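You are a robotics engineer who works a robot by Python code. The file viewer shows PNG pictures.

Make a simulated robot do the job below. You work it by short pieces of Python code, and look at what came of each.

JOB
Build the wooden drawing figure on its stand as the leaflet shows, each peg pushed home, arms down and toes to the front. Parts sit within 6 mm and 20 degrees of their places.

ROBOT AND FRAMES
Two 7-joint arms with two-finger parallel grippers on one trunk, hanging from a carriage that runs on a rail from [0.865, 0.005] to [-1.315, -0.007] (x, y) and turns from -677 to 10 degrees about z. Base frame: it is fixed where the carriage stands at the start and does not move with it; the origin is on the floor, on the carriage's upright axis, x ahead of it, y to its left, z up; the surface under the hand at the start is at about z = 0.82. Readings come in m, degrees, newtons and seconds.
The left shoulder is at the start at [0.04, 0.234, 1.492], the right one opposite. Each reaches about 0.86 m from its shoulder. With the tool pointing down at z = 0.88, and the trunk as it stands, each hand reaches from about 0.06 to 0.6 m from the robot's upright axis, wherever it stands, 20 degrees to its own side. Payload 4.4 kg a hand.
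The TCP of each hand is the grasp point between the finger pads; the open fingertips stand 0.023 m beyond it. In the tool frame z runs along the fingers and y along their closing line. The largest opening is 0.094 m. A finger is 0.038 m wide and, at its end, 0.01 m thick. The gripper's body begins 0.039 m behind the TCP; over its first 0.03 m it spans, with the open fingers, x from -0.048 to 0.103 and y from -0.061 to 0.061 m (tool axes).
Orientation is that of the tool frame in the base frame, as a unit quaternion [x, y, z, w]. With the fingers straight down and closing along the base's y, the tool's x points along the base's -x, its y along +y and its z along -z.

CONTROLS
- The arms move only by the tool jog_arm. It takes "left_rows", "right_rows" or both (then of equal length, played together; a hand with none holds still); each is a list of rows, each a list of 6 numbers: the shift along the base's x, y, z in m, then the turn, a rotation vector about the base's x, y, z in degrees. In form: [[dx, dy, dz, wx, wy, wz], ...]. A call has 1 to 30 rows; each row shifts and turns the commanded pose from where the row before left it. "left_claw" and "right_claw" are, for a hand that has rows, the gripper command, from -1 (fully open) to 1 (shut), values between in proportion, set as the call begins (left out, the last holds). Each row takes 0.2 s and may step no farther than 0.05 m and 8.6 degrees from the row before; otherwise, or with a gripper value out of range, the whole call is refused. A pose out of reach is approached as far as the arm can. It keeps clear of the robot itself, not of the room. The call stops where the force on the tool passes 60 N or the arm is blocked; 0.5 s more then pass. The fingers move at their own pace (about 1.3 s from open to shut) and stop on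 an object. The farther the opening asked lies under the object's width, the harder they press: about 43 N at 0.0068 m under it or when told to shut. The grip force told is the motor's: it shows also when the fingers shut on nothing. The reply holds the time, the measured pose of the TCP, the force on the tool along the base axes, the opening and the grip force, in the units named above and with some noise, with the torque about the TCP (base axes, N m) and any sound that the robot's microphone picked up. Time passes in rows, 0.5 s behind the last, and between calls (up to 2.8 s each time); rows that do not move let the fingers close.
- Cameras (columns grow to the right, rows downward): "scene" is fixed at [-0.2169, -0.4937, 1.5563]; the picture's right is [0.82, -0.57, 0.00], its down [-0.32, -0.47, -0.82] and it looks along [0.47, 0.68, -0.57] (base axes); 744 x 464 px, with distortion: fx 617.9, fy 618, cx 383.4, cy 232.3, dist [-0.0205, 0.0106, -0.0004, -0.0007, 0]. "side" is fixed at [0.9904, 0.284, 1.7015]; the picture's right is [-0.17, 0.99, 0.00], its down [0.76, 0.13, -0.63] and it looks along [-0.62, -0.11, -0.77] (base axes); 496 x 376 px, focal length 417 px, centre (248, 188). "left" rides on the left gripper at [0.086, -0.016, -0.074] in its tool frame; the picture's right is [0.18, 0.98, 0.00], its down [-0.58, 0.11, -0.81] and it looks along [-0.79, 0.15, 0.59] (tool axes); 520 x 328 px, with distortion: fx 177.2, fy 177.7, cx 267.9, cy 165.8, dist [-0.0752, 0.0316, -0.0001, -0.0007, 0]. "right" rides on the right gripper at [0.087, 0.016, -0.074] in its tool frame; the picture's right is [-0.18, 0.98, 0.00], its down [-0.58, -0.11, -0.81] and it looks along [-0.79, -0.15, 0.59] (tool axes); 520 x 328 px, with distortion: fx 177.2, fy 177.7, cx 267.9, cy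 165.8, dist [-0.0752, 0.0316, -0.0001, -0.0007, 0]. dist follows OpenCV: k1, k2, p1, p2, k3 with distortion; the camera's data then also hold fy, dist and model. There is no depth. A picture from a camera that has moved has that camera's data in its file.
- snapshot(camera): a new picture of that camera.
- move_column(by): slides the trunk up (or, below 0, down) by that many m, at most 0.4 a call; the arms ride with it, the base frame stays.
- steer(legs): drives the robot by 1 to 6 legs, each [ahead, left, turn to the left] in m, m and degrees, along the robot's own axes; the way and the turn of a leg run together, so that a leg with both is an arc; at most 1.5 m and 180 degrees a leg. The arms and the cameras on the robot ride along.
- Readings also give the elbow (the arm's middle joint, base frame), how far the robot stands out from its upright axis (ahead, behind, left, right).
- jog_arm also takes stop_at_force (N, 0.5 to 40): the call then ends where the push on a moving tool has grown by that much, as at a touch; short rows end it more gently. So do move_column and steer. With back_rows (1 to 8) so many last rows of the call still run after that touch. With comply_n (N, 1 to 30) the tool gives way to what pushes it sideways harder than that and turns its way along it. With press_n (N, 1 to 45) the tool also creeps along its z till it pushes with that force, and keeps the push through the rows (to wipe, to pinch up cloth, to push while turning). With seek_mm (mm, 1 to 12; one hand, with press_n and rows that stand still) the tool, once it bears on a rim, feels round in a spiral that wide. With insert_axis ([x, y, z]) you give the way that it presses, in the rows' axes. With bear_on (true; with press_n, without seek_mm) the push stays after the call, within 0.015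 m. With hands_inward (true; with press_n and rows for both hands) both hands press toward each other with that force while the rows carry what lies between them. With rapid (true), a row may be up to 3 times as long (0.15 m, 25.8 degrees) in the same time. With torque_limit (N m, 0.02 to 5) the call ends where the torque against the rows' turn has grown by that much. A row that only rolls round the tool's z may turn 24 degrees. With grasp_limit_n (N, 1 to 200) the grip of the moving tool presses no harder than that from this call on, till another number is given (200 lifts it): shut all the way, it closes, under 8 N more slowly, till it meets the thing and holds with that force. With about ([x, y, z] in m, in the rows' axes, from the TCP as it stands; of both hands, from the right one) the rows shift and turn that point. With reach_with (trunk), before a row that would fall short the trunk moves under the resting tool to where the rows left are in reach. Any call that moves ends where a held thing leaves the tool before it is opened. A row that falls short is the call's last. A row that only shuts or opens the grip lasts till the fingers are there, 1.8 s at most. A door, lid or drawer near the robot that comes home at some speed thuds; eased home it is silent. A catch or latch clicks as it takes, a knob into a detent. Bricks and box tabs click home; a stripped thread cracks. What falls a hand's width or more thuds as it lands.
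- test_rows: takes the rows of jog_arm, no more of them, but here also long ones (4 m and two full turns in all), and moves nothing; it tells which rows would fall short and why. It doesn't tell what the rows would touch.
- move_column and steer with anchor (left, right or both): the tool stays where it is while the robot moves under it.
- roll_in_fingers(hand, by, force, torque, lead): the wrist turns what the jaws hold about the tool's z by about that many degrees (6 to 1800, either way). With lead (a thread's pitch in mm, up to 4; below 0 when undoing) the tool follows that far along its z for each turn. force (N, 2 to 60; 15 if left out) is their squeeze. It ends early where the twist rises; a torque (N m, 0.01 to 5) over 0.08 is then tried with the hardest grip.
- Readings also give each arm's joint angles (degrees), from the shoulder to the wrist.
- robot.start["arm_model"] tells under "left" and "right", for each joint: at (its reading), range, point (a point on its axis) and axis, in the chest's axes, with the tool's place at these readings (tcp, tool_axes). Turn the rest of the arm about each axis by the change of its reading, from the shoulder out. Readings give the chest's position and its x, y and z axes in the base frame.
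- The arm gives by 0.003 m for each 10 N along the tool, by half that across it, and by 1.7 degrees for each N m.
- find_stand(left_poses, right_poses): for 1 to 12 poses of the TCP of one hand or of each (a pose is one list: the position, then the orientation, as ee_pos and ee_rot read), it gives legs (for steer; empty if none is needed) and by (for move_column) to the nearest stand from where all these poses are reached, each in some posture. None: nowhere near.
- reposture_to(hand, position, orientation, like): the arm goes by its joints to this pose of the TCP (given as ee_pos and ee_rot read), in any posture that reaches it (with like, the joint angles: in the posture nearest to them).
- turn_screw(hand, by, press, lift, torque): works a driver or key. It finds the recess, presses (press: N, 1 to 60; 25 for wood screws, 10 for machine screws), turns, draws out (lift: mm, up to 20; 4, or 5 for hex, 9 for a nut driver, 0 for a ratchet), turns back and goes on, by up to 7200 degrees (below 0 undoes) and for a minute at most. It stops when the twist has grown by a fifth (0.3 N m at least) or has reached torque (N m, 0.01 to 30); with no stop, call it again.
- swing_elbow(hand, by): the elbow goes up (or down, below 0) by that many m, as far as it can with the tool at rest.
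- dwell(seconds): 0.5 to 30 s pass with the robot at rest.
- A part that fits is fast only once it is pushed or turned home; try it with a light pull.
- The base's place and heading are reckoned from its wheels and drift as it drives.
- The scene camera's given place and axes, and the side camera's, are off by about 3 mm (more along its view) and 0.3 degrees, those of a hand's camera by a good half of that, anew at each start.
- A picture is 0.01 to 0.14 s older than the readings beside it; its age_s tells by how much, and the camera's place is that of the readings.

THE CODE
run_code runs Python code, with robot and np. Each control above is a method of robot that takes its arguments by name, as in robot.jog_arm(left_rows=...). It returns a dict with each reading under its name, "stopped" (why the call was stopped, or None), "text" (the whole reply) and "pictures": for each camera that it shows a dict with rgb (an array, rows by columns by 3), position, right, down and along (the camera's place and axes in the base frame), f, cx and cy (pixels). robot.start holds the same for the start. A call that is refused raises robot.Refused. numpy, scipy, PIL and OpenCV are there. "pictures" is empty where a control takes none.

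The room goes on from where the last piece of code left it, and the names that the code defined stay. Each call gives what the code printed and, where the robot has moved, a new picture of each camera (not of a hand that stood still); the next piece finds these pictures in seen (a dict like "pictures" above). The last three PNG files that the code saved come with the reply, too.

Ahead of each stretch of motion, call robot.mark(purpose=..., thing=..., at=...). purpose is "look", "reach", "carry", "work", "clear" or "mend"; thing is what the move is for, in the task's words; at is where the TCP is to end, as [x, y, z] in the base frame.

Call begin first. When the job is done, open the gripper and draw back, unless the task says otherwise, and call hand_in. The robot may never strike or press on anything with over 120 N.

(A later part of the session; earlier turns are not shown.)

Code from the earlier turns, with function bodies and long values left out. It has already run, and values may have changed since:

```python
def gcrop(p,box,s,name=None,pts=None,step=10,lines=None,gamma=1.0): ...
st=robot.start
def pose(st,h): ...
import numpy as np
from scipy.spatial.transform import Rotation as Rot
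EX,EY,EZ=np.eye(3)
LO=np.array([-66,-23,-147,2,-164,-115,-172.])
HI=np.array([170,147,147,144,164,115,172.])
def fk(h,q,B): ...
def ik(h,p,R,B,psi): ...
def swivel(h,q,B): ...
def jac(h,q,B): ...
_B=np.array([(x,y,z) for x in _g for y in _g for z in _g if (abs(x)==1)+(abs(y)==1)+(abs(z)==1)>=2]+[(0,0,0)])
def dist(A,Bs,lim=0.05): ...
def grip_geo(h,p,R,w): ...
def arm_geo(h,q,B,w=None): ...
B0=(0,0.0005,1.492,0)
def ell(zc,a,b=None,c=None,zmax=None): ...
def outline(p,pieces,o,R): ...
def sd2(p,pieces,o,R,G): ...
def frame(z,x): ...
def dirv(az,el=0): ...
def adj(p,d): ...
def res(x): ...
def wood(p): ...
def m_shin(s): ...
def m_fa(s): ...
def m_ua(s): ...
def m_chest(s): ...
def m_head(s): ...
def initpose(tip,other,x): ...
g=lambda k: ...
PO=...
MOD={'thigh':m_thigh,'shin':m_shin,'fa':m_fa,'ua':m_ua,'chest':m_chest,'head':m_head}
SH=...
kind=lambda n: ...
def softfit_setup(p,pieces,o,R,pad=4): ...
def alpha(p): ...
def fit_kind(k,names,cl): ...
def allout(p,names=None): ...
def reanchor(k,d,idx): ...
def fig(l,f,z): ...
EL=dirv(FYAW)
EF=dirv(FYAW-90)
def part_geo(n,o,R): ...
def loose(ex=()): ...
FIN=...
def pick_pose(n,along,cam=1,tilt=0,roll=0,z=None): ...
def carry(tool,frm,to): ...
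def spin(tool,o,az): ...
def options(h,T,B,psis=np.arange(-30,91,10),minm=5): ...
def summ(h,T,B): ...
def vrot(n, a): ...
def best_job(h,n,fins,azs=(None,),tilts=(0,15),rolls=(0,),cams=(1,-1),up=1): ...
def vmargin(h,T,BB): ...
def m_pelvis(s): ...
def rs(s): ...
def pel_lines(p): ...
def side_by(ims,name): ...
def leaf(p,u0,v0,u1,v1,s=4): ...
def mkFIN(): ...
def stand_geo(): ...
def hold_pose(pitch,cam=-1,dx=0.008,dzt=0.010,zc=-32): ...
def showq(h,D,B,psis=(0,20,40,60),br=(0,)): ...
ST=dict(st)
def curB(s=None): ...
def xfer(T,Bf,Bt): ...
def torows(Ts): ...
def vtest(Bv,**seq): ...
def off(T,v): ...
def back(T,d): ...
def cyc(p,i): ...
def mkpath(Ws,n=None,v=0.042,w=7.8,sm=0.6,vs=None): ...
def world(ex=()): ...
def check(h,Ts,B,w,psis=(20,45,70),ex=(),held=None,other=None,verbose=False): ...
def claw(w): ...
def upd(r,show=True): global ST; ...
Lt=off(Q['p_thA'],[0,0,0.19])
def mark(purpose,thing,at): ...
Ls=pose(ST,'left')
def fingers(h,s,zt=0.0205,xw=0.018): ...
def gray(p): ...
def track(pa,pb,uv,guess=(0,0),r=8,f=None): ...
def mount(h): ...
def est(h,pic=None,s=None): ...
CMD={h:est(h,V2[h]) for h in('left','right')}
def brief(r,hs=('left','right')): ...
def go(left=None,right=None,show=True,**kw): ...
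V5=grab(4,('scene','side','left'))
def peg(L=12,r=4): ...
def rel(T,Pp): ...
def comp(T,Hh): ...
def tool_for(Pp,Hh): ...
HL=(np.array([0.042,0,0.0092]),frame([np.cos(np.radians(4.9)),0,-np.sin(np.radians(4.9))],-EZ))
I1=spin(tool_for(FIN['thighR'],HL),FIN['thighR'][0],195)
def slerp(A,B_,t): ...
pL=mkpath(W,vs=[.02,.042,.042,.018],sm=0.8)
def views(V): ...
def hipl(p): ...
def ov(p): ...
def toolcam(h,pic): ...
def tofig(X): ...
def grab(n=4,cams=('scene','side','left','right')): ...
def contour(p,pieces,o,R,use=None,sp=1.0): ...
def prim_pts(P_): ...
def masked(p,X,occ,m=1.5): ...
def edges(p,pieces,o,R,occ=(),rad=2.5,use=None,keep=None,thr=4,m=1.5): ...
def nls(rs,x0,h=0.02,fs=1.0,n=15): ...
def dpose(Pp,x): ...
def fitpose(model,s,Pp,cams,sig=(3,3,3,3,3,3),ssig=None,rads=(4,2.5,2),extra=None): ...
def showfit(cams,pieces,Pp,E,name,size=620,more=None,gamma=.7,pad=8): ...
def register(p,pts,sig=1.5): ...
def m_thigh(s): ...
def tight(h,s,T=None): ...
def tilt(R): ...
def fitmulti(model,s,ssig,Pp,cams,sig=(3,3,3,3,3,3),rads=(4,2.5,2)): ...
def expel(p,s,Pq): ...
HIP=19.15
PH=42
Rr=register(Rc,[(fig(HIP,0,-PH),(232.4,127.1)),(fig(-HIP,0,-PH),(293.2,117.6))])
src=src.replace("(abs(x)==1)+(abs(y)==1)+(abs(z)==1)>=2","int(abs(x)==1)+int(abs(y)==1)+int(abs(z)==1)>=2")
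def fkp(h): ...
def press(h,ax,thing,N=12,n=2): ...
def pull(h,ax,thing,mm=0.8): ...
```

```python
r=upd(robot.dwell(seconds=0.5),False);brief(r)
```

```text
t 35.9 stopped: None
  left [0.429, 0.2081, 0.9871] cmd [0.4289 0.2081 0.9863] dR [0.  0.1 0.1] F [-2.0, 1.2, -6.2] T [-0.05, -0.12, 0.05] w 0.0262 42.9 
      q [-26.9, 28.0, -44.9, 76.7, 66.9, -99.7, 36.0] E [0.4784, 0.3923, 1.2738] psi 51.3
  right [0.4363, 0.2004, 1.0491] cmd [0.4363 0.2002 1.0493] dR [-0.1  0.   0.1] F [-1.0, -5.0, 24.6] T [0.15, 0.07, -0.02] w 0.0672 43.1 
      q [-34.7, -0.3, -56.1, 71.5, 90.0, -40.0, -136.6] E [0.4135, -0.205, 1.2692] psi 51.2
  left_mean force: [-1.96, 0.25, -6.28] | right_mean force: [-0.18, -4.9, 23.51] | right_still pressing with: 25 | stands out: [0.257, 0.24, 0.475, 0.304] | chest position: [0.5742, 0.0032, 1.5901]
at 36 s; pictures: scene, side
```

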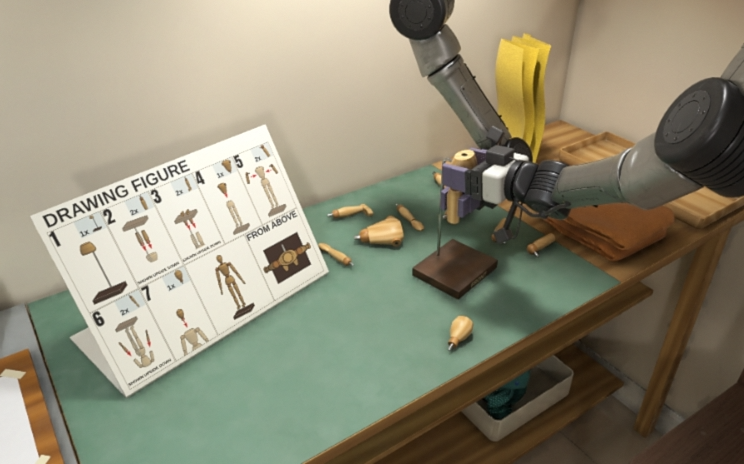

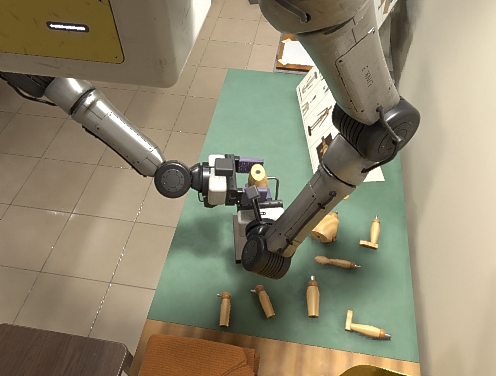

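```python
def pull(h,ax,thing,N=3.5,k=0.15):
    T=CMD[h];mark('work',thing+' (light pull)',T[0]);a=pose(ST,h)[0];f0=np.array(ST[h+'_contact_force']);T2=off(T,-ax*(N-f0@ax)*k*1e-3)
    r=go(**{h:[T,T2,T2]});print('moved',(pose(ST,h)[0]-a)@ax*1e3,'force along',f0@ax,'->',np.array(ST[h+'_contact_force'])@ax);return r
r=pull('left',EZ,'thigh')
```

```text
t 36.3 stopped: None
  left [0.4289, 0.2081, 0.9871] cmd [0.4289 0.2081 0.9848] dR [0.  0.2 0.1] F [1.4, -1.0, 4.0] T [-0.01, -0.05, 0.03] w 0.0262 43.4 
      q [-26.9, 27.9, -44.9, 76.5, 67.0, -99.8, 35.9] E [0.4784, 0.3923, 1.2738] psi 51.2
  right [0.4363, 0.2004, 1.0491] cmd [0.4363 0.2002 1.0493] dR [0.  0.1 0.2] F [-0.5, -5.0, 25.2] T [0.19, 0.13, 0.01] w 0.0672 42.5 
      q [-34.7, -0.4, -56.1, 71.4, 90.1, -40.0, -136.7] E [0.4163, -0.2026, 1.2727] psi 51.1
  right_still pressing with: 25 | left joints allow a turn about the tool's z of: [210.0, -140.0] | stands out: [0.257, 0.24, 0.474, 0.303] | chest position: [0.5743, 0.0032, 1.5904]
moved 0.0 force along -6.2 -> 4.0
at 36 s; pictures: scene, side
```

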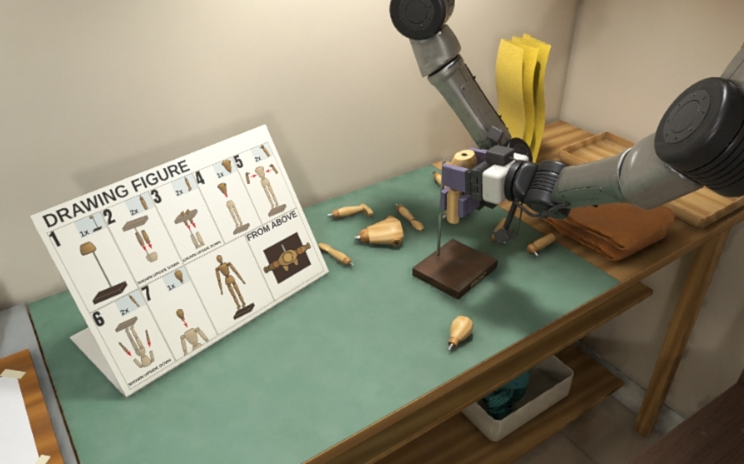

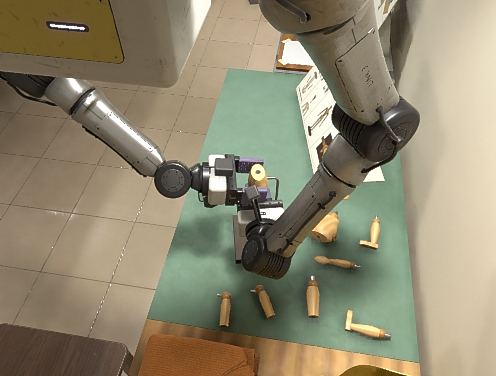

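```python
def rebase(h):
    p,R=est(h);F=np.array(ST[h+'_contact_force']);Fl=R.T@F;CMD[h]=(p-R@(Fl*[.15,.15,.3])*1e-3,R)
rebase('left')
PO['thighA']=FIN['thighR']
def pickT(n,along,**k): return off(pick_pose(n,along,z=0.8445,**k),[.001,.001,0])
T=CMD['left'];out=off(T,EL*.075-EZ*.004)
p1=[T]+mkpath([T,out],v=.025)
Pk=pickT('thighB',42)
p2=mkpath([out,(np.array([.56,.30,.94]),slerp(out[1],Pk[1],.6)),off(Pk,[0,0,.035]),Pk],vs=[.042,.042,.018],sm=.7)
oth=arm_geo('right',ST['right_joint angles'],curB(),.0672)
check('left',p1,curB(),.037,psis=(50,),ex=['thighA'],other=oth)
check('left',p2,curB(),.046,psis=(35,50,70),ex=['thighB'],other=oth)
print(robot.test_rows(left_rows=torows(p1+p2[1:]))['text'])
```

```text
left rows 6 max step 0.023 0.0 | grip (0.007, 'finger', 'rod', 0) | table (0.05, None, None, 0) | part (9,) | other (0.0015, 'cam', 'slide', 0) 
    arm {50: (0.054, 'fore', 'tip', 0)}
left rows 15 max step 0.020 7.8 | grip (0.0355, 'tip', 'pelvis', 0) | table (0.05, None, None, 0) | part (9,) | other (0.0309, 'tip', 'tip', 0) 
    arm {35: (0.0282, 'wrist', 'yellow', 6), 50: (0.0277, 'wrist', 'yellow', 6), 70: (0.0152, 'elbow', 'wall', 10)}
every row is in reach
at 36 s; pictures: scene, side
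```

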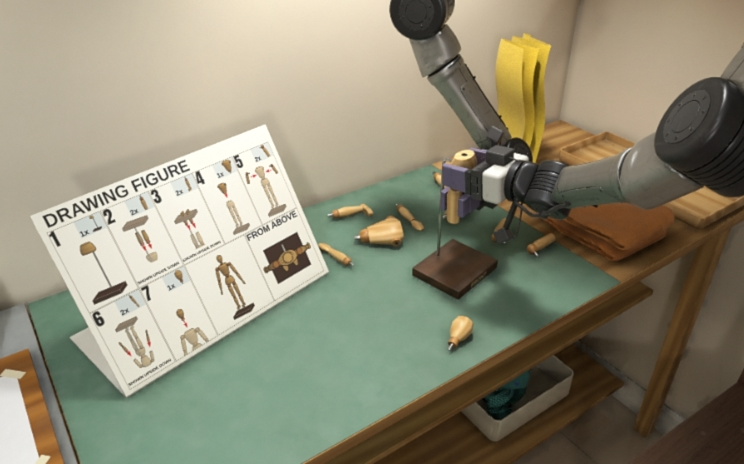

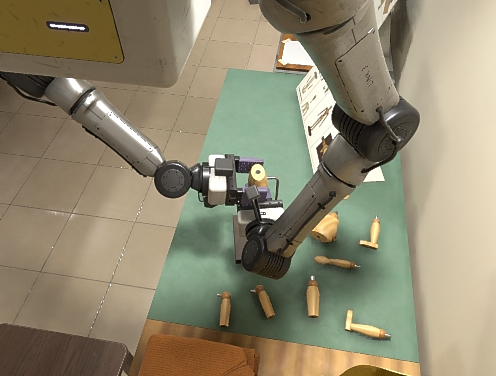

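```python
out=off(T,EL*.06-EZ*.004);p1=[T]+mkpath([T,out],v=.025)
p2=mkpath([out,(np.array([.54,.295,.935]),slerp(out[1],Pk[1],.6)),off(Pk,[0,0,.035]),Pk],vs=[.042,.042,.018],sm=.7)
def minclear(h,Ts,w,ex,other,psis=(45,58)):
    Wd=world(ex)+other;m=(9,)
    for T_ in Ts:
        m=min(m,dist(grip_geo(h,*T_,w),Wd),key=lambda x:x[0])
        for ps in psis: m=min(m,dist(arm_geo(h,ik(h,*T_,curB(),ps)[0],curB()),Wd),key=lambda x:x[0])
    return m
m=minclear('left',p2,.044,['thighB'],oth);print(m);assert m[0]>0.012
mark('clear','thigh',out[0]);r=go(left=p1,left_claw=claw(.036))
V10=grab(4)
assert not r['stopped'] and 'heard' not in r['text']
mark('reach','second thigh',Pk[0]);r=go(left=p2,left_claw=claw(.044))
V11=grab(3);Sc,Dc,Lc,Rc=views(V11)
side_by([gcrop(Sc,(425,140,505,240),8,gamma=.7,lines=allout(Sc,['thighA'])),gcrop(Lc,(210,30,350,200),5,lines=allout(Lc,['thighB']),gamma=.7),gcrop(Rc,(250,0,340,140),5,gamma=.7)],'a.png')
```

```text
(0.0256, 'cam', 'tip')
t 38.8 stopped: None
  left [0.4874, 0.2224, 0.9788] cmd [0.4867 0.2227 0.9825] dR [-0.  0.  0.] F [0.6, 0.3, 1.0] T [-0.01, -0.01, 0.01] w 0.0363 0.1 
      q [-19.4, 29.1, -47.3, 73.7, 72.1, -102.5, 35.8] E [0.52, 0.4001, 1.265] psi 53.6
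  right [0.4363, 0.2004, 1.049] cmd [0.4363 0.2002 1.0493] dR [-0.3 -0.   0.2] F [-0.3, -3.9, 23.2] T [0.13, 0.13, 0.03] w 0.0672 42.8 
      q [-34.6, -0.4, -56.1, 71.3, 90.1, -40.0, -136.7] E [0.4164, -0.2035, 1.272] psi 51.2
  right_still pressing with: 25 | left joints allow a turn about the tool's z of: [210.0, -140.0] | stands out: [0.257, 0.239, 0.481, 0.303] | chest position: [0.5743, 0.0032, 1.5906]
t 42.1 stopped: None
  left [0.5758, 0.36, 0.8428] cmd [0.5762 0.3593 0.8445] dR [-0.   0.1 -0.1] F [-2.2, 0.1, 3.1] T [-0.05, -0.01, -0.04] w 0.0442 0.3 
      q [-31.0, 34.9, -36.1, 73.6, 11.4, -29.1, 43.9] E [0.4701, 0.4328, 1.3049] psi 47.4
  right [0.4363, 0.2005, 1.049] cmd [0.4363 0.2002 1.0493] dR [-0.1 -0.   0. ] F [0.7, -3.9, 21.8] T [0.1, 0.12, 0.1] w 0.0672 42.6 
      q [-34.6, -0.4, -56.0, 71.3, 90.1, -40.0, -136.7] E [0.4164, -0.2035, 1.272] psi 51.1
  right_still pressing with: 25 | left joints allow a turn about the tool's z of: [330.0, -190.0] | stands out: [0.257, 0.239, 0.515, 0.303] | chest position: [0.5747, 0.0025, 1.5891]
Traceback (most recent call last):
  File "code46", line 16, in <module>
    side_by([gcrop(Sc,(425,140,505,240),8,gamma=.7,lines=allout(Sc,['thighA'])),gcrop(Lc,(210,30,350,200),5,lines=allout(Lc,['thighB']),gamma=.7),gcrop(Rc,(250,0,340,140),5,gamma=.7)],'a.png')
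                                                         ~~~~~~^^^^^^^^^^^^^^^
  File "code12", line 73, in allout
    def allout(p,names=None): return sum([outline(p,MOD[kind(n)](SH[kind(n)]),*PO[n]) for n in (names or PO)],[])
                                                    ~~~~~~~~~~~~^^^^^^^^^^^^^
  File "code12", line 5, in m_thigh
    rb,zc,r0,rm,zm,r1,L=s; z0=-(zc+rb*0.45)
    ^^^^^^^^^^^^^^^^^^^
ValueError: too many values to unpack (expected 7)
at 42 s; pictures: scene, left, side
```

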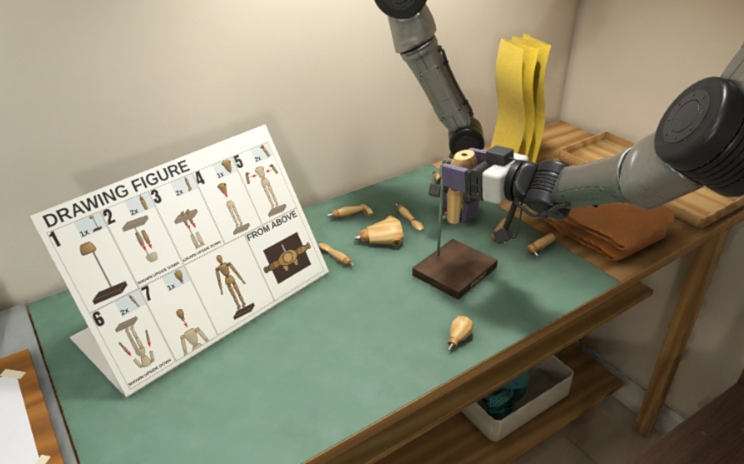

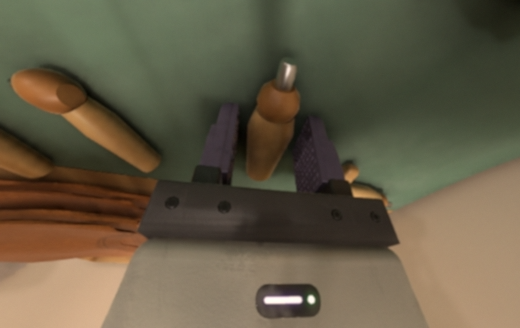

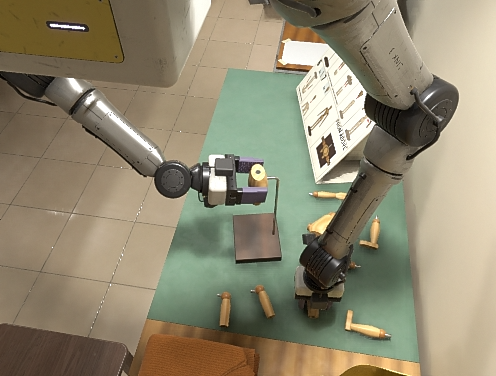

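```python
MOD['thigh']=m_thigh
rebase('left');T=CMD['left'];T2=(np.r_[T[0][:2],0.8443],T[1])
mark('reach','second thigh',T2[0]);r=go(left=[T,T2,T2],left_claw=1)
V12=grab(3);Sc,Dc,Lc,Rc=views(V12)
S10=views(V10)
side_by([gcrop(S10[0],(425,140,485,240),8,gamma=.7,lines=allout(Sc,['thighA'])),gcrop(V5['left'],(230,40,320,200),5,gamma=.7),gcrop(Lc,(230,40,320,200),5,gamma=.7),gcrop(Rc,(250,0,340,140),5,gamma=.7,lines=allout(Rr,['thighA']))],'a.png')
```

```text
t 42.9 stopped: None
  left [0.5765, 0.3611, 0.8455] cmd [0.5761 0.36   0.8443] dR [-0.1 -0.1 -0.1] F [-1.1, -0.4, 0.2] T [-0.02, -0.05, 0.03] w 0.0263 42.8 
      q [-31.3, 35.3, -35.9, 74.3, 11.5, -29.3, 44.0] E [0.4697, 0.4357, 1.302] psi 47.5
  right [0.4363, 0.2005, 1.049] cmd [0.4363 0.2002 1.0493] dR [-0.1 -0.   0. ] F [0.0, -5.4, 22.8] T [0.18, 0.09, -0.04] w 0.0672 43.0 
      q [-34.6, -0.4, -56.0, 71.3, 90.1, -40.0, -136.7] E [0.4164, -0.2035, 1.272] psi 51.1
  right_still pressing with: 25 | left joints allow a turn about the tool's z of: [330.0, -190.0] | stands out: [0.257, 0.239, 0.516, 0.303] | chest position: [0.5748, 0.0023, 1.589]
at 43 s; pictures: scene, left, side, a.png
```

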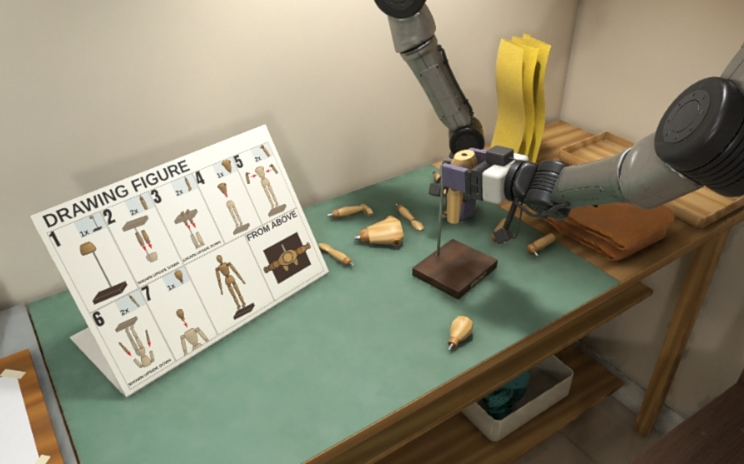

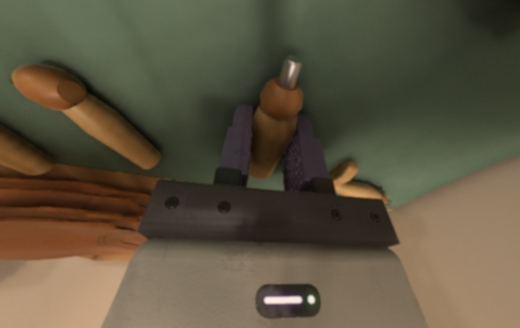

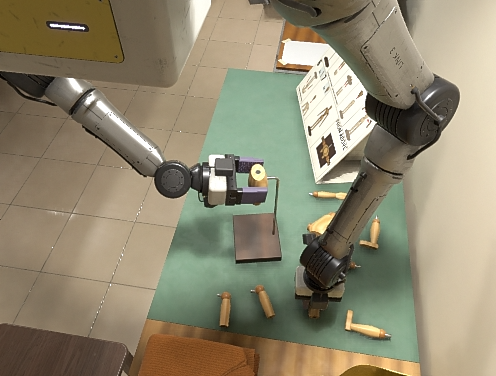

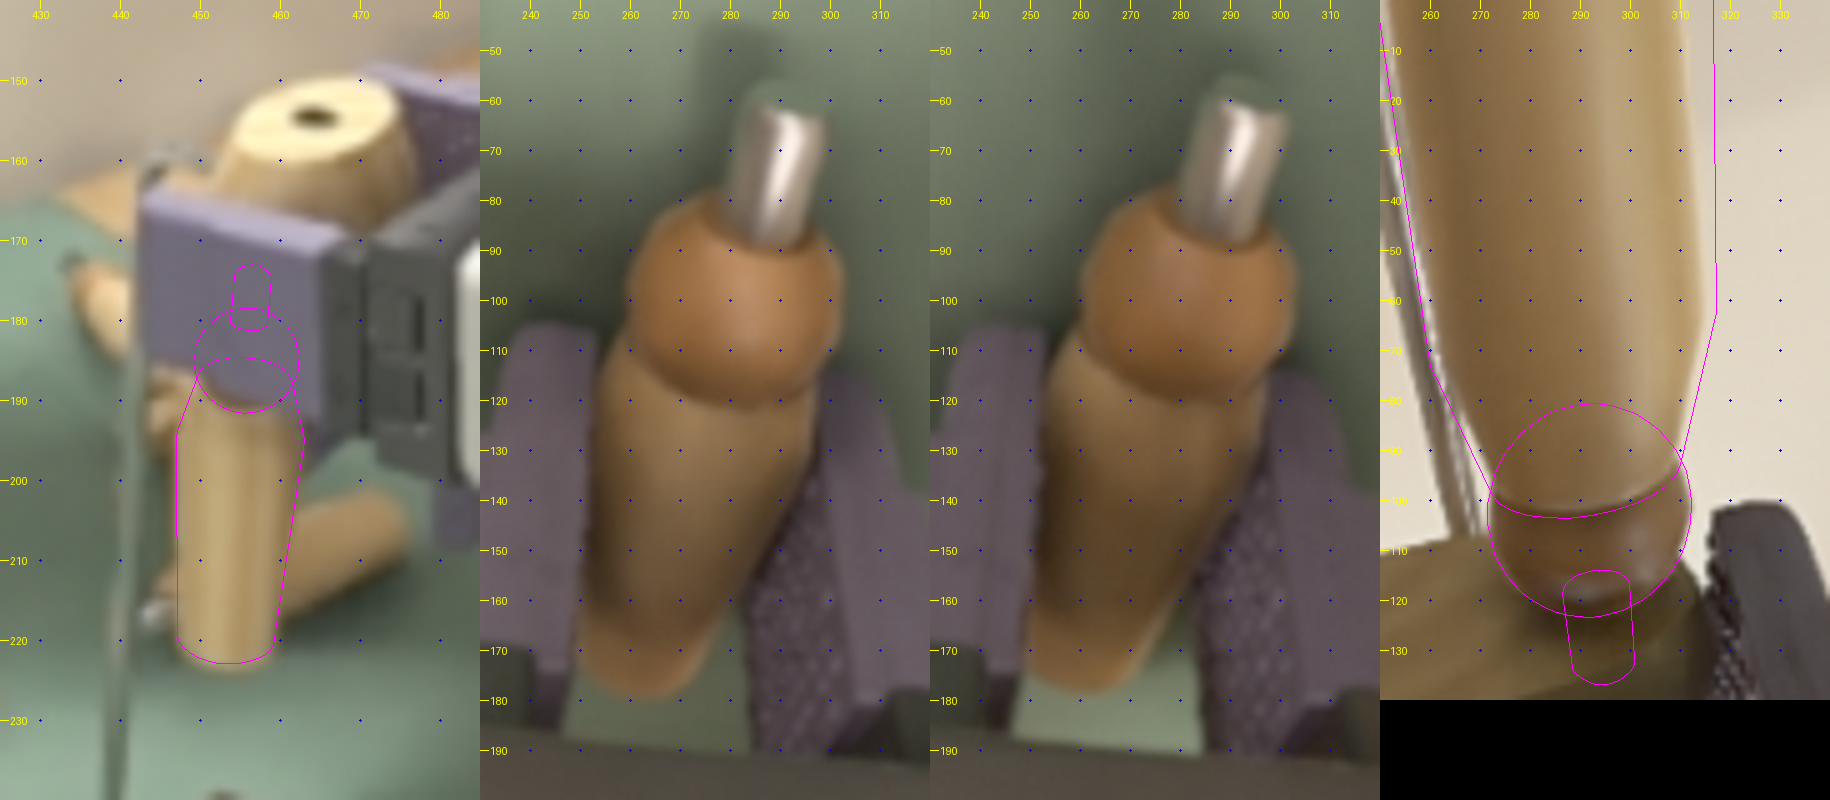

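```python
I2=(np.array([0.4291,0.2082,0.987])+(EL*38.8+EF*.6)*1e-3,I1[1]);pre=off(I2,[0,0,-.018]);T=CMD['left']
p=mkpath([T,off(T,[0,0,.03]),(np.array([.545,.295,.925]),slerp(T[1],I2[1],.45)),off(pre,EL*.04-EZ*.006),pre],vs=[.02,.042,.042,.014],sm=.7)
check('left',p,curB(),.027,psis=(45,58),ex=['thighB'],held=('thighB',HL),other=oth)
m=minclear('left',p,.027,['thighB'],oth);print(m);assert m[0]>0.012
mark('carry','second thigh',I2[0]);r=go(left=p)
V13=grab(4);Sc,Dc,Lc,Rc=views(V13)
side_by([gcrop(Sc,(425,140,505,240),7,gamma=.7),gcrop(Rc,(170,40,290,160),6,gamma=.6),gcrop(Dc,(235,155,285,235),9,gamma=.7)],'a.png')
```

```text
left rows 18 max step 0.017 7.6 | grip (0.018, 'tip', 'thighA', 18) | table (0.05, None, None, 0) | part (0.0124, 'thighB', 'thighA', 18) | other (0.0197, 'thighB', 'tip', 16) 
    arm {45: (0.0321, 'wrist', 'yellow', 10), 58: (0.0321, 'wrist', 'yellow', 10)}
(0.018, 'tip', 'thighA')
t 46.8 stopped: None
  left [0.467, 0.2163, 0.9684] cmd [0.4669 0.217  0.969 ] dR [ 0.2 -0.1 -0. ] F [-0.3, -0.8, 0.4] T [0.03, 0.0, 0.0] w 0.0263 42.8 
      q [-20.3, 27.9, -48.3, 71.2, 70.8, -99.9, 34.3] E [0.5133, 0.3901, 1.2619] psi 54.0
  right [0.4363, 0.2006, 1.0489] cmd [0.4363 0.2002 1.0493] dR [ 0.   0.1 -0. ] F [0.2, -3.6, 23.4] T [0.18, 0.1, 0.0] w 0.0672 43.1 
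      q [-34.6, -0.4, -56.0, 71.3, 90.1, -40.1, -136.7] E [0.4155, -0.2021, 1.2726] psi 51.1
  right_still pressing with: 25 | left joints allow a turn about the tool's z of: [200.0, -140.0] | stands out: [0.257, 0.239, 0.473, 0.303] | chest position: [0.5748, 0.0023, 1.5889]
at 47 s; pictures: scene, left, side, a.png
```

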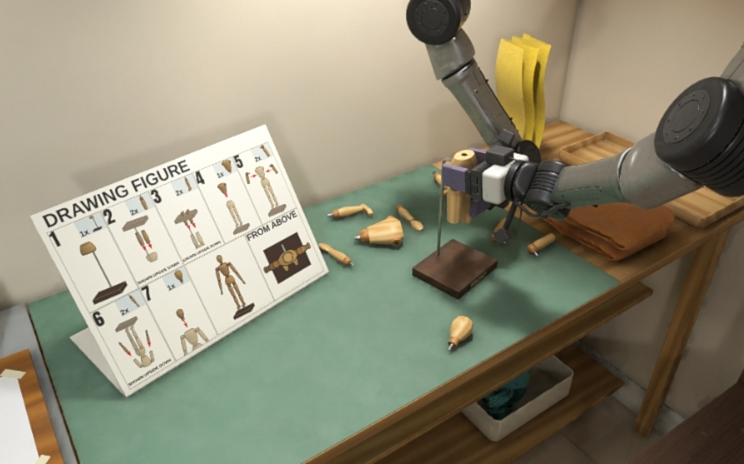

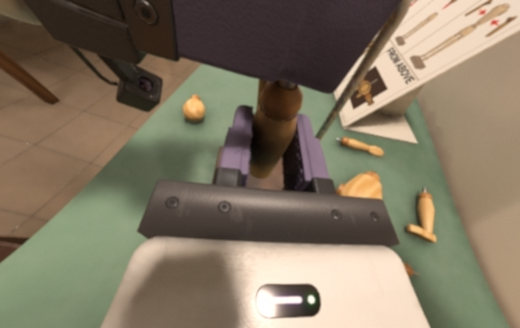

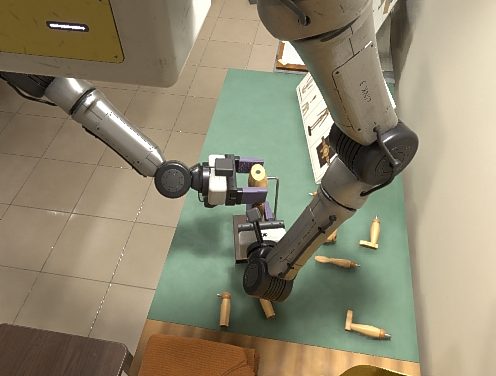

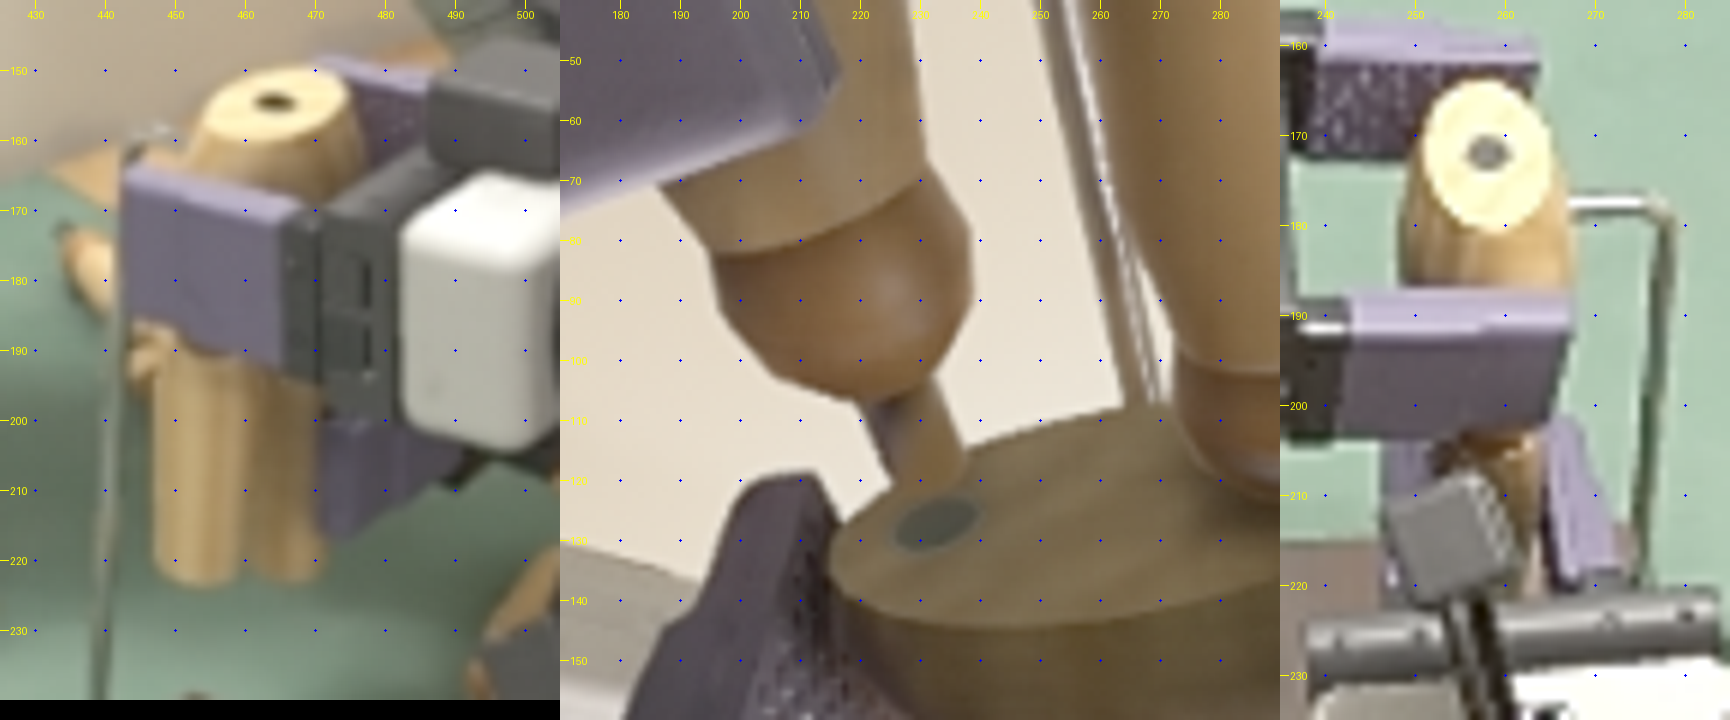

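```python
Rr=register(Rc,[(fig(HIP,0,-PH),(232.4,127.4)),(fig(-HIP,0,-PH),(293.2,117.9))])
TLc=est('left',V13['left'])
SH['thigh']=np.array([11.16,9.4,9.4,13.7,31,10.5,82.5,12.3,4.05])
cs=[dict(p=Rr,keep=lambda u,v:((u>222)|(v>73))&(v<114)&(v>42)),dict(p=Sc,rs=.5,w=4,keep=lambda u,v:(v>219))]
Pf,s_,E=fitpose(m_thigh,SH['thigh'],comp(TLc,(HL[0]+[.001,0,0],HL[1])),cs,sig=(1,1,2,1,1,1))
tip=tofig(Pf[0]+Pf[1][:,2]*.0123);print(tofig(Pf[0]),tip,tilt(Pf[1]))
def insert(h,ax,thing,d,gap,N=10,dR=None,pullmm=0.7,**kw):
    T=CMD[h];T1=(T[0]+d,T[1]) if dR is None else dR
    zs=[min(1.5,gap*.3)]+list(np.arange(min(gap,4),gap+12+5,2.5))
    p=[T]+[off(T1,ax*z*1e-3) for z in zs];p+=[off(p[-1],-ax*pullmm*1e-3)]*2
    a=pose(ST,h)[0];mark('work',thing,T1[0]+ax*(gap+12)*1e-3)
    r=go(**{h:p},stop_at_force=N,back_rows=2,**kw);rebase(h)
    print('travel %.1f expected %.1f, force along %.1f'%((pose(ST,h)[0]-a)@ax*1e3,gap+12.3,np.array(ST[h+'_contact_force'])@ax));return r
assert abs(tip[0]-18)<1.2 and abs(tip[1])<2
r=insert('left',EZ,'second thigh',(EL*(HIP-tip[0])-EF*tip[1]*.5)*1e-3,-PH-tip[2])
V14=grab(3);Sc,Dc,Lc,Rc=views(V14)
side_by([gcrop(Sc,(425,140,505,240),7,gamma=.7),gcrop(Rc,(190,60,330,160),7,gamma=.6)],'a.png')
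```

```text
reg [-0.7401  0.6247 -1.3135] [-0.0131 -0.0748  0.0197  0.0345]
[ 17.5125   1.1006 -60.2181] [ 17.097    1.1343 -47.9251] [-1.9356  0.1574]
t 49.6 stopped: None
  left [0.4673, 0.2171, 0.9876] cmd [0.4688 0.218  0.9898] dR [ 0.2 -0.1 -0. ] F [-2.2, -0.5, -0.5] T [0.18, 0.07, -0.01] w 0.0263 42.8 
      q [-21.2, 30.5, -49.0, 76.6, 72.7, -100.1, 37.5] E [0.5078, 0.4076, 1.2689] psi 55.6
  right [0.4381, 0.2014, 1.0472] cmd [0.4363 0.2002 1.0493] dR [-0.1 -0.1 -0. ] F [-0.3, -4.5, 25.9] T [0.13, 0.11, 0.02] w 0.0672 42.4 
      q [-34.6, -0.5, -56.0, 71.0, 90.3, -40.1, -137.0] E [0.4167, -0.202, 1.2717] psi 51.1
  left_mean force: [-2.71, -0.61, -0.66] | right_mean force: [0.13, -4.83, 24.79] | right_still pressing with: 25 | left joints allow a turn about the tool's z of: [210.0, -140.0] | a touch in row 10; it went on from row 11 | stands out: [0.257, 0.239, 0.488, 0.303] | chest position: [0.5746, 0.0023, 1.5889] | heard: snap
travel 19.2 expected 18.2, force along -0.5
at 50 s; pictures: scene, left, side, a.png
```

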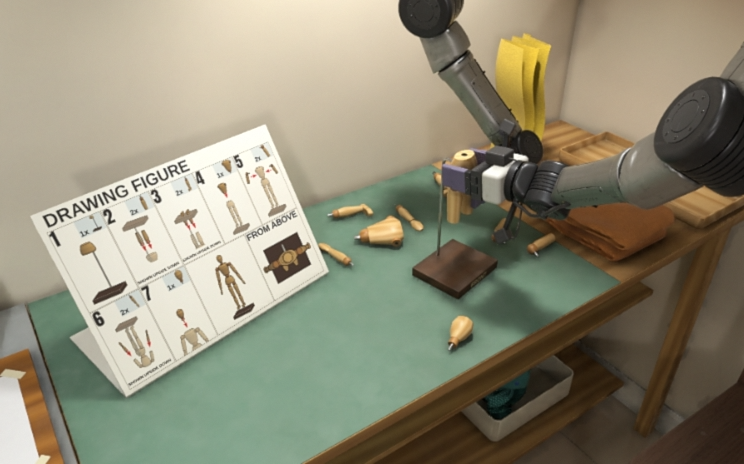

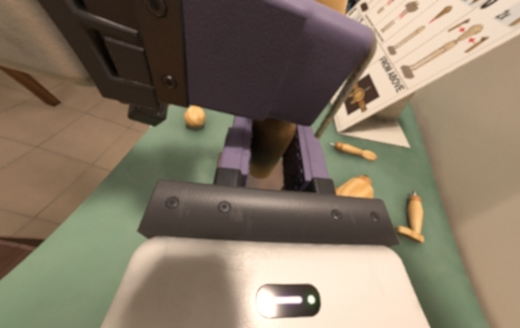

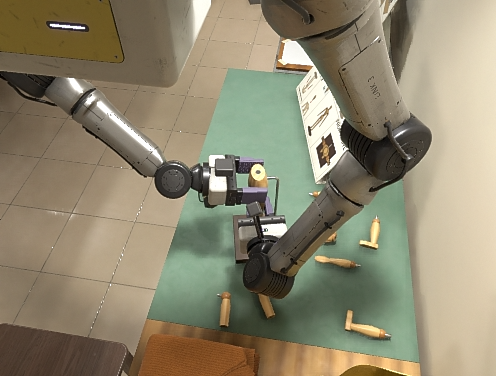

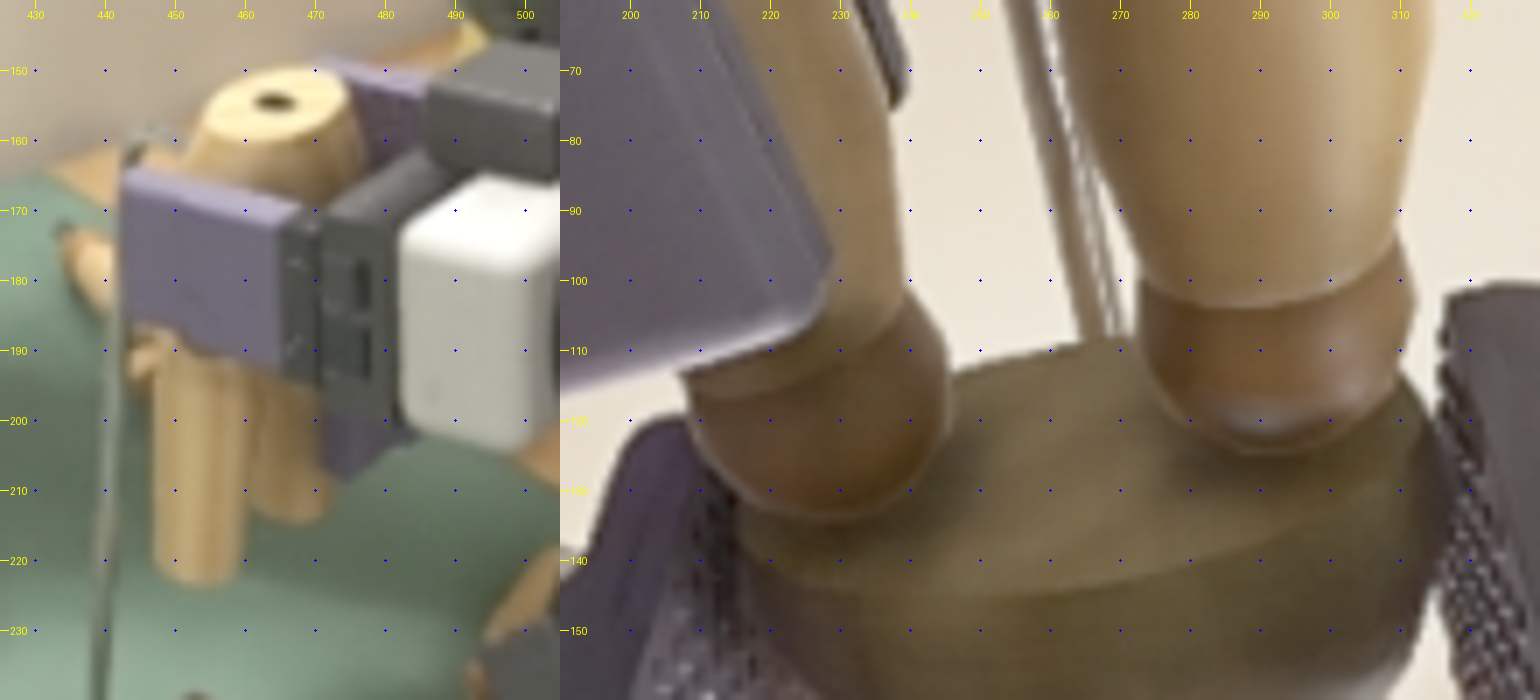

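```python
r=pull('left',EZ,'second thigh');IN2=dict(ST)
assert ST['left_contact_force'][2]>1.8
PO['thighB']=FIN['thighL']
rebase('left');T=CMD['left'];out=off(T,EL*.03-EZ*.003)
mark('clear','second thigh',out[0]);r=go(left=[T]+mkpath([T,out],v=.025),left_claw=claw(.038))
V15=grab(4);CMD['left']=est('left',V15['left'])
def simik(h,Ts,q0,B,Wt=np.ones(7),k0=0.0,qr=None,sub=4):
    q=np.array(q0,float);out=[q.copy()]
    for A,Bq in zip(Ts[:-1],Ts[1:]):
        for s in np.linspace(0,1,sub+1)[1:]:
            pt=A[0]+(Bq[0]-A[0])*s;Rt_=slerp(A[1],Bq[1],s)
            for it in range(3):
                Jm,f=jac(h,q,B);e=np.r_[pt-f['p'],Rot.from_matrix(Rt_@f['R'].T).as_rotvec()]
                m=np.minimum(q-LO,HI-q);Wi=np.diag(1/Wt*np.clip(m/10,0.01,1))
                Jp=Wi@Jm.T@np.linalg.inv(Jm@Wi@Jm.T+1e-5*np.eye(6));dq=Jp@e
                if k0: dq+=(np.eye(7)-Jp@Jm)@np.radians(qr-q)*k0
                q=np.clip(q+np.degrees(dq),LO,HI)
        out.append(q.copy())
    return np.array(out)
qs=simik('left',p2,V10['st']['left_joint angles'],curB());print(swivel('left',qs[-1],curB()),'obs 47.4')
qs=simik('left',p,V12['st']['left_joint angles'],curB());print(swivel('left',qs[-1],curB()),'obs 54.0')
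qs=simik('left',pL,V5['st']['left_joint angles'],curB());print(swivel('left',qs[-1],curB()),'obs 50.4')
qs=simik('left',[pose(st,'left'),off(Ls,[0,0,-.098]),(np.array([0.55,0.26,1.13-.098]),Ls[1]),off(Lt,[0,0,-.098])],st['left_joint angles'],B0,sub=30);print(swivel('left',qs[-1],B0),'obs 27.9')
showq('left',{'shA':pickT('shinA',38),'up':off(pickT('shinA',38),[0,0,.06]),'shB':pickT('shinB',38),'upB':off(pickT('shinB',38),[0,0,.04])},curB(),(15,30,45,60))
```

```text
t 50.0 stopped: None
  left [0.4672, 0.2171, 0.9876] cmd [0.468  0.2173 0.9871] dR [ 0.1  0.1 -0.1] F [-4.3, -0.7, -0.8] T [0.06, -0.07, -0.03] w 0.0263 42.9 
      q [-21.2, 30.5, -49.1, 76.6, 72.8, -100.2, 37.6] E [0.5078, 0.4076, 1.2689] psi 55.6
  right [0.4381, 0.2014, 1.0472] cmd [0.4363 0.2002 1.0493] dR [-0.1 -0.1 -0. ] F [0.4, -4.3, 25.7] T [0.18, 0.1, -0.01] w 0.0672 42.9 
      q [-34.5, -0.5, -56.0, 71.1, 90.3, -40.1, -137.0] E [0.4167, -0.202, 1.2717] psi 51.0
  right_still pressing with: 25 | left joints allow a turn about the tool's z of: [210.0, -140.0] | stands out: [0.257, 0.239, 0.488, 0.303] | chest position: [0.5745, 0.0023, 1.5888]
moved 0.0 force along -0.5 -> -0.8
Traceback (most recent call last):
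  File "code50", line 3, in <module>
    assert ST['left_contact_force'][2]>1.8
           ^^^^^^^^^^^^^^^^^^^^^^^^^^^^^^^
AssertionError
at 50 s; pictures: scene, side
```

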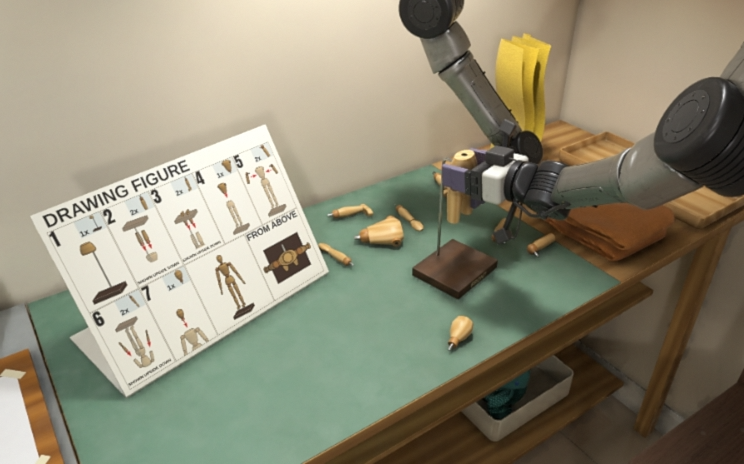

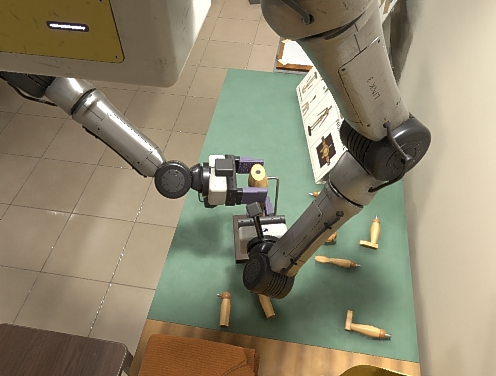

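```python
r=pull('left',EZ,'second thigh',N=4);IN2=dict(ST)
def simik(h,Ts,q0,B,Wt=np.ones(7),k0=0.0,qr=None,sub=4):
    q=np.array(q0,float);out=[q.copy()]
    for A,Bq in zip(Ts[:-1],Ts[1:]):
        for s in np.linspace(0,1,sub+1)[1:]:
            pt=A[0]+(Bq[0]-A[0])*s;Rt_=slerp(A[1],Bq[1],s)
            for it in range(3):
                Jm,f=jac(h,q,B);e=np.r_[pt-f['p'],Rot.from_matrix(Rt_@f['R'].T).as_rotvec()]
                m=np.minimum(q-LO,HI-q);Wi=np.diag(1/Wt*np.clip(m/10,0.01,1))
                Jp=Wi@Jm.T@np.linalg.inv(Jm@Wi@Jm.T+1e-5*np.eye(6));dq=Jp@e
                if k0: dq+=(np.eye(7)-Jp@Jm)@np.radians(qr-q)*k0
                q=np.clip(q+np.degrees(dq),LO,HI)
        out.append(q.copy())
    return np.array(out)
if ST['left_contact_force'][2]>1.8:
    PO['thighB']=FIN['thighL']
    rebase('left');T=CMD['left'];out=off(T,EL*.03-EZ*.003)
    mark('clear','second thigh',out[0]);r=go(left=[T]+mkpath([T,out],v=.025),left_claw=claw(.038))
    V15=grab(4);CMD['left']=est('left',V15['left'])
qs=simik('left',p2,V10['st']['left_joint angles'],curB());print(swivel('left',qs[-1],curB()),'obs 47.4')
qs=simik('left',p,V12['st']['left_joint angles'],curB());print(swivel('left',qs[-1],curB()),'obs 54.0')
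qs=simik('left',pL,V5['st']['left_joint angles'],curB());print(swivel('left',qs[-1],curB()),'obs 50.4')
qs=simik('left',[pose(st,'left'),(np.array([0.55,0.26,1.13-.098]),Ls[1]),off(Lt,[0,0,-.098])],st['left_joint angles'],B0,sub=30);print(swivel('left',qs[-1],B0),'obs 27.9')
showq('left',{'shA':pickT('shinA',38),'up':off(pickT('shinA',38),[0,0,.06]),'shB':pickT('shinB',38),'upB':off(pickT('shinB',38),[0,0,.04])},curB(),(15,30,45,60))
```

```text
t 50.5 stopped: None
  left [0.467, 0.2171, 0.9875] cmd [0.468  0.2173 0.9864] dR [ 0.1  0.2 -0.1] F [-5.9, 0.9, 4.1] T [0.06, -0.01, 0.03] w 0.0263 42.2 
      q [-21.1, 30.4, -49.1, 76.4, 72.8, -100.3, 37.5] E [0.5118, 0.4062, 1.272] psi 55.6
  right [0.4381, 0.2014, 1.0471] cmd [0.4363 0.2002 1.0493] dR [-0.1 -0.1 -0. ] F [1.2, -6.1, 25.1] T [0.16, 0.1, -0.04] w 0.0672 43.0 
      q [-34.5, -0.5, -56.0, 71.0, 90.3, -40.1, -137.0] E [0.4167, -0.202, 1.2717] psi 51.1
  right_still pressing with: 25 | left joints allow a turn about the tool's z of: [210.0, -140.0] | stands out: [0.257, 0.239, 0.488, 0.303] | chest position: [0.5744, 0.0023, 1.589]
moved -0.09999999999998899 force along -0.8 -> 4.1
t 53.0 stopped: None
  left [0.498, 0.2243, 0.9826] cmd [0.4977 0.2244 0.984 ] dR [-0.3 -0.2 -0. ] F [0.3, 0.4, 0.0] T [0.0, -0.01, -0.02] w 0.0386 0.1 
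      q [-18.2, 30.2, -48.4, 74.8, 73.8, -102.6, 36.7] E [0.5295, 0.405, 1.2625] psi 54.9
  right [0.4381, 0.2015, 1.0469] cmd [0.4363 0.2002 1.0493] dR [ 0.   0.1 -0. ] F [-0.5, -5.2, 23.5] T [0.18, 0.07, 0.05] w 0.0672 42.9 
      q [-34.6, -0.5, -56.0, 71.0, 90.3, -40.1, -137.0] E [0.4167, -0.202, 1.2717] psi 51.1
  right_still pressing with: 25 | left joints allow a turn about the tool's z of: [210.0, -140.0] | stands out: [0.257, 0.239, 0.487, 0.303] | chest position: [0.5748, 0.0023, 1.5888]
47.61344383118265 obs 47.4
54.34100328343628 obs 54.0
46.90244977844918 obs 50.4
27.976136935444423 obs 27.9
shA       |  -41   26   -7   37  119  -16 -103 y0.40 |  -40   30  -22   37  147  -12 -118 y0.42 |  -37   34  -37   37 -174  -11 -142 y0.43 |  -33   37  -54   37 -138  -13 -164 y0.44
up        |  -56   28    0   62   82  -14  -63 y0.41 |  -55   35  -14   62   93   -6  -62 y0.45 |  -52   42  -29   62 -119   -1  163 y0.48 |  -45   48  -47   62  -88  -10  144 y0.50
shB       |  -30   26   -1   62   39  -35 -115 y0.40 |  -29   33  -15   62   42  -30 -104 y0.44 |  -25   40  -30   62   43  -24  -91 y0.47 |  -19   46  -47   62   40  -19  -74 y0.49
upB       |  -37   27    2   75   36  -41 -111 y0.41 |  -36   36  -10   75   38  -35  -98 y0.45 |  -32   44  -24   75   38  -29  -84 y0.49 |  -25   51  -42   75   33  -23  -67 y0.52
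at 53 s; pictures: scene, left, side
```

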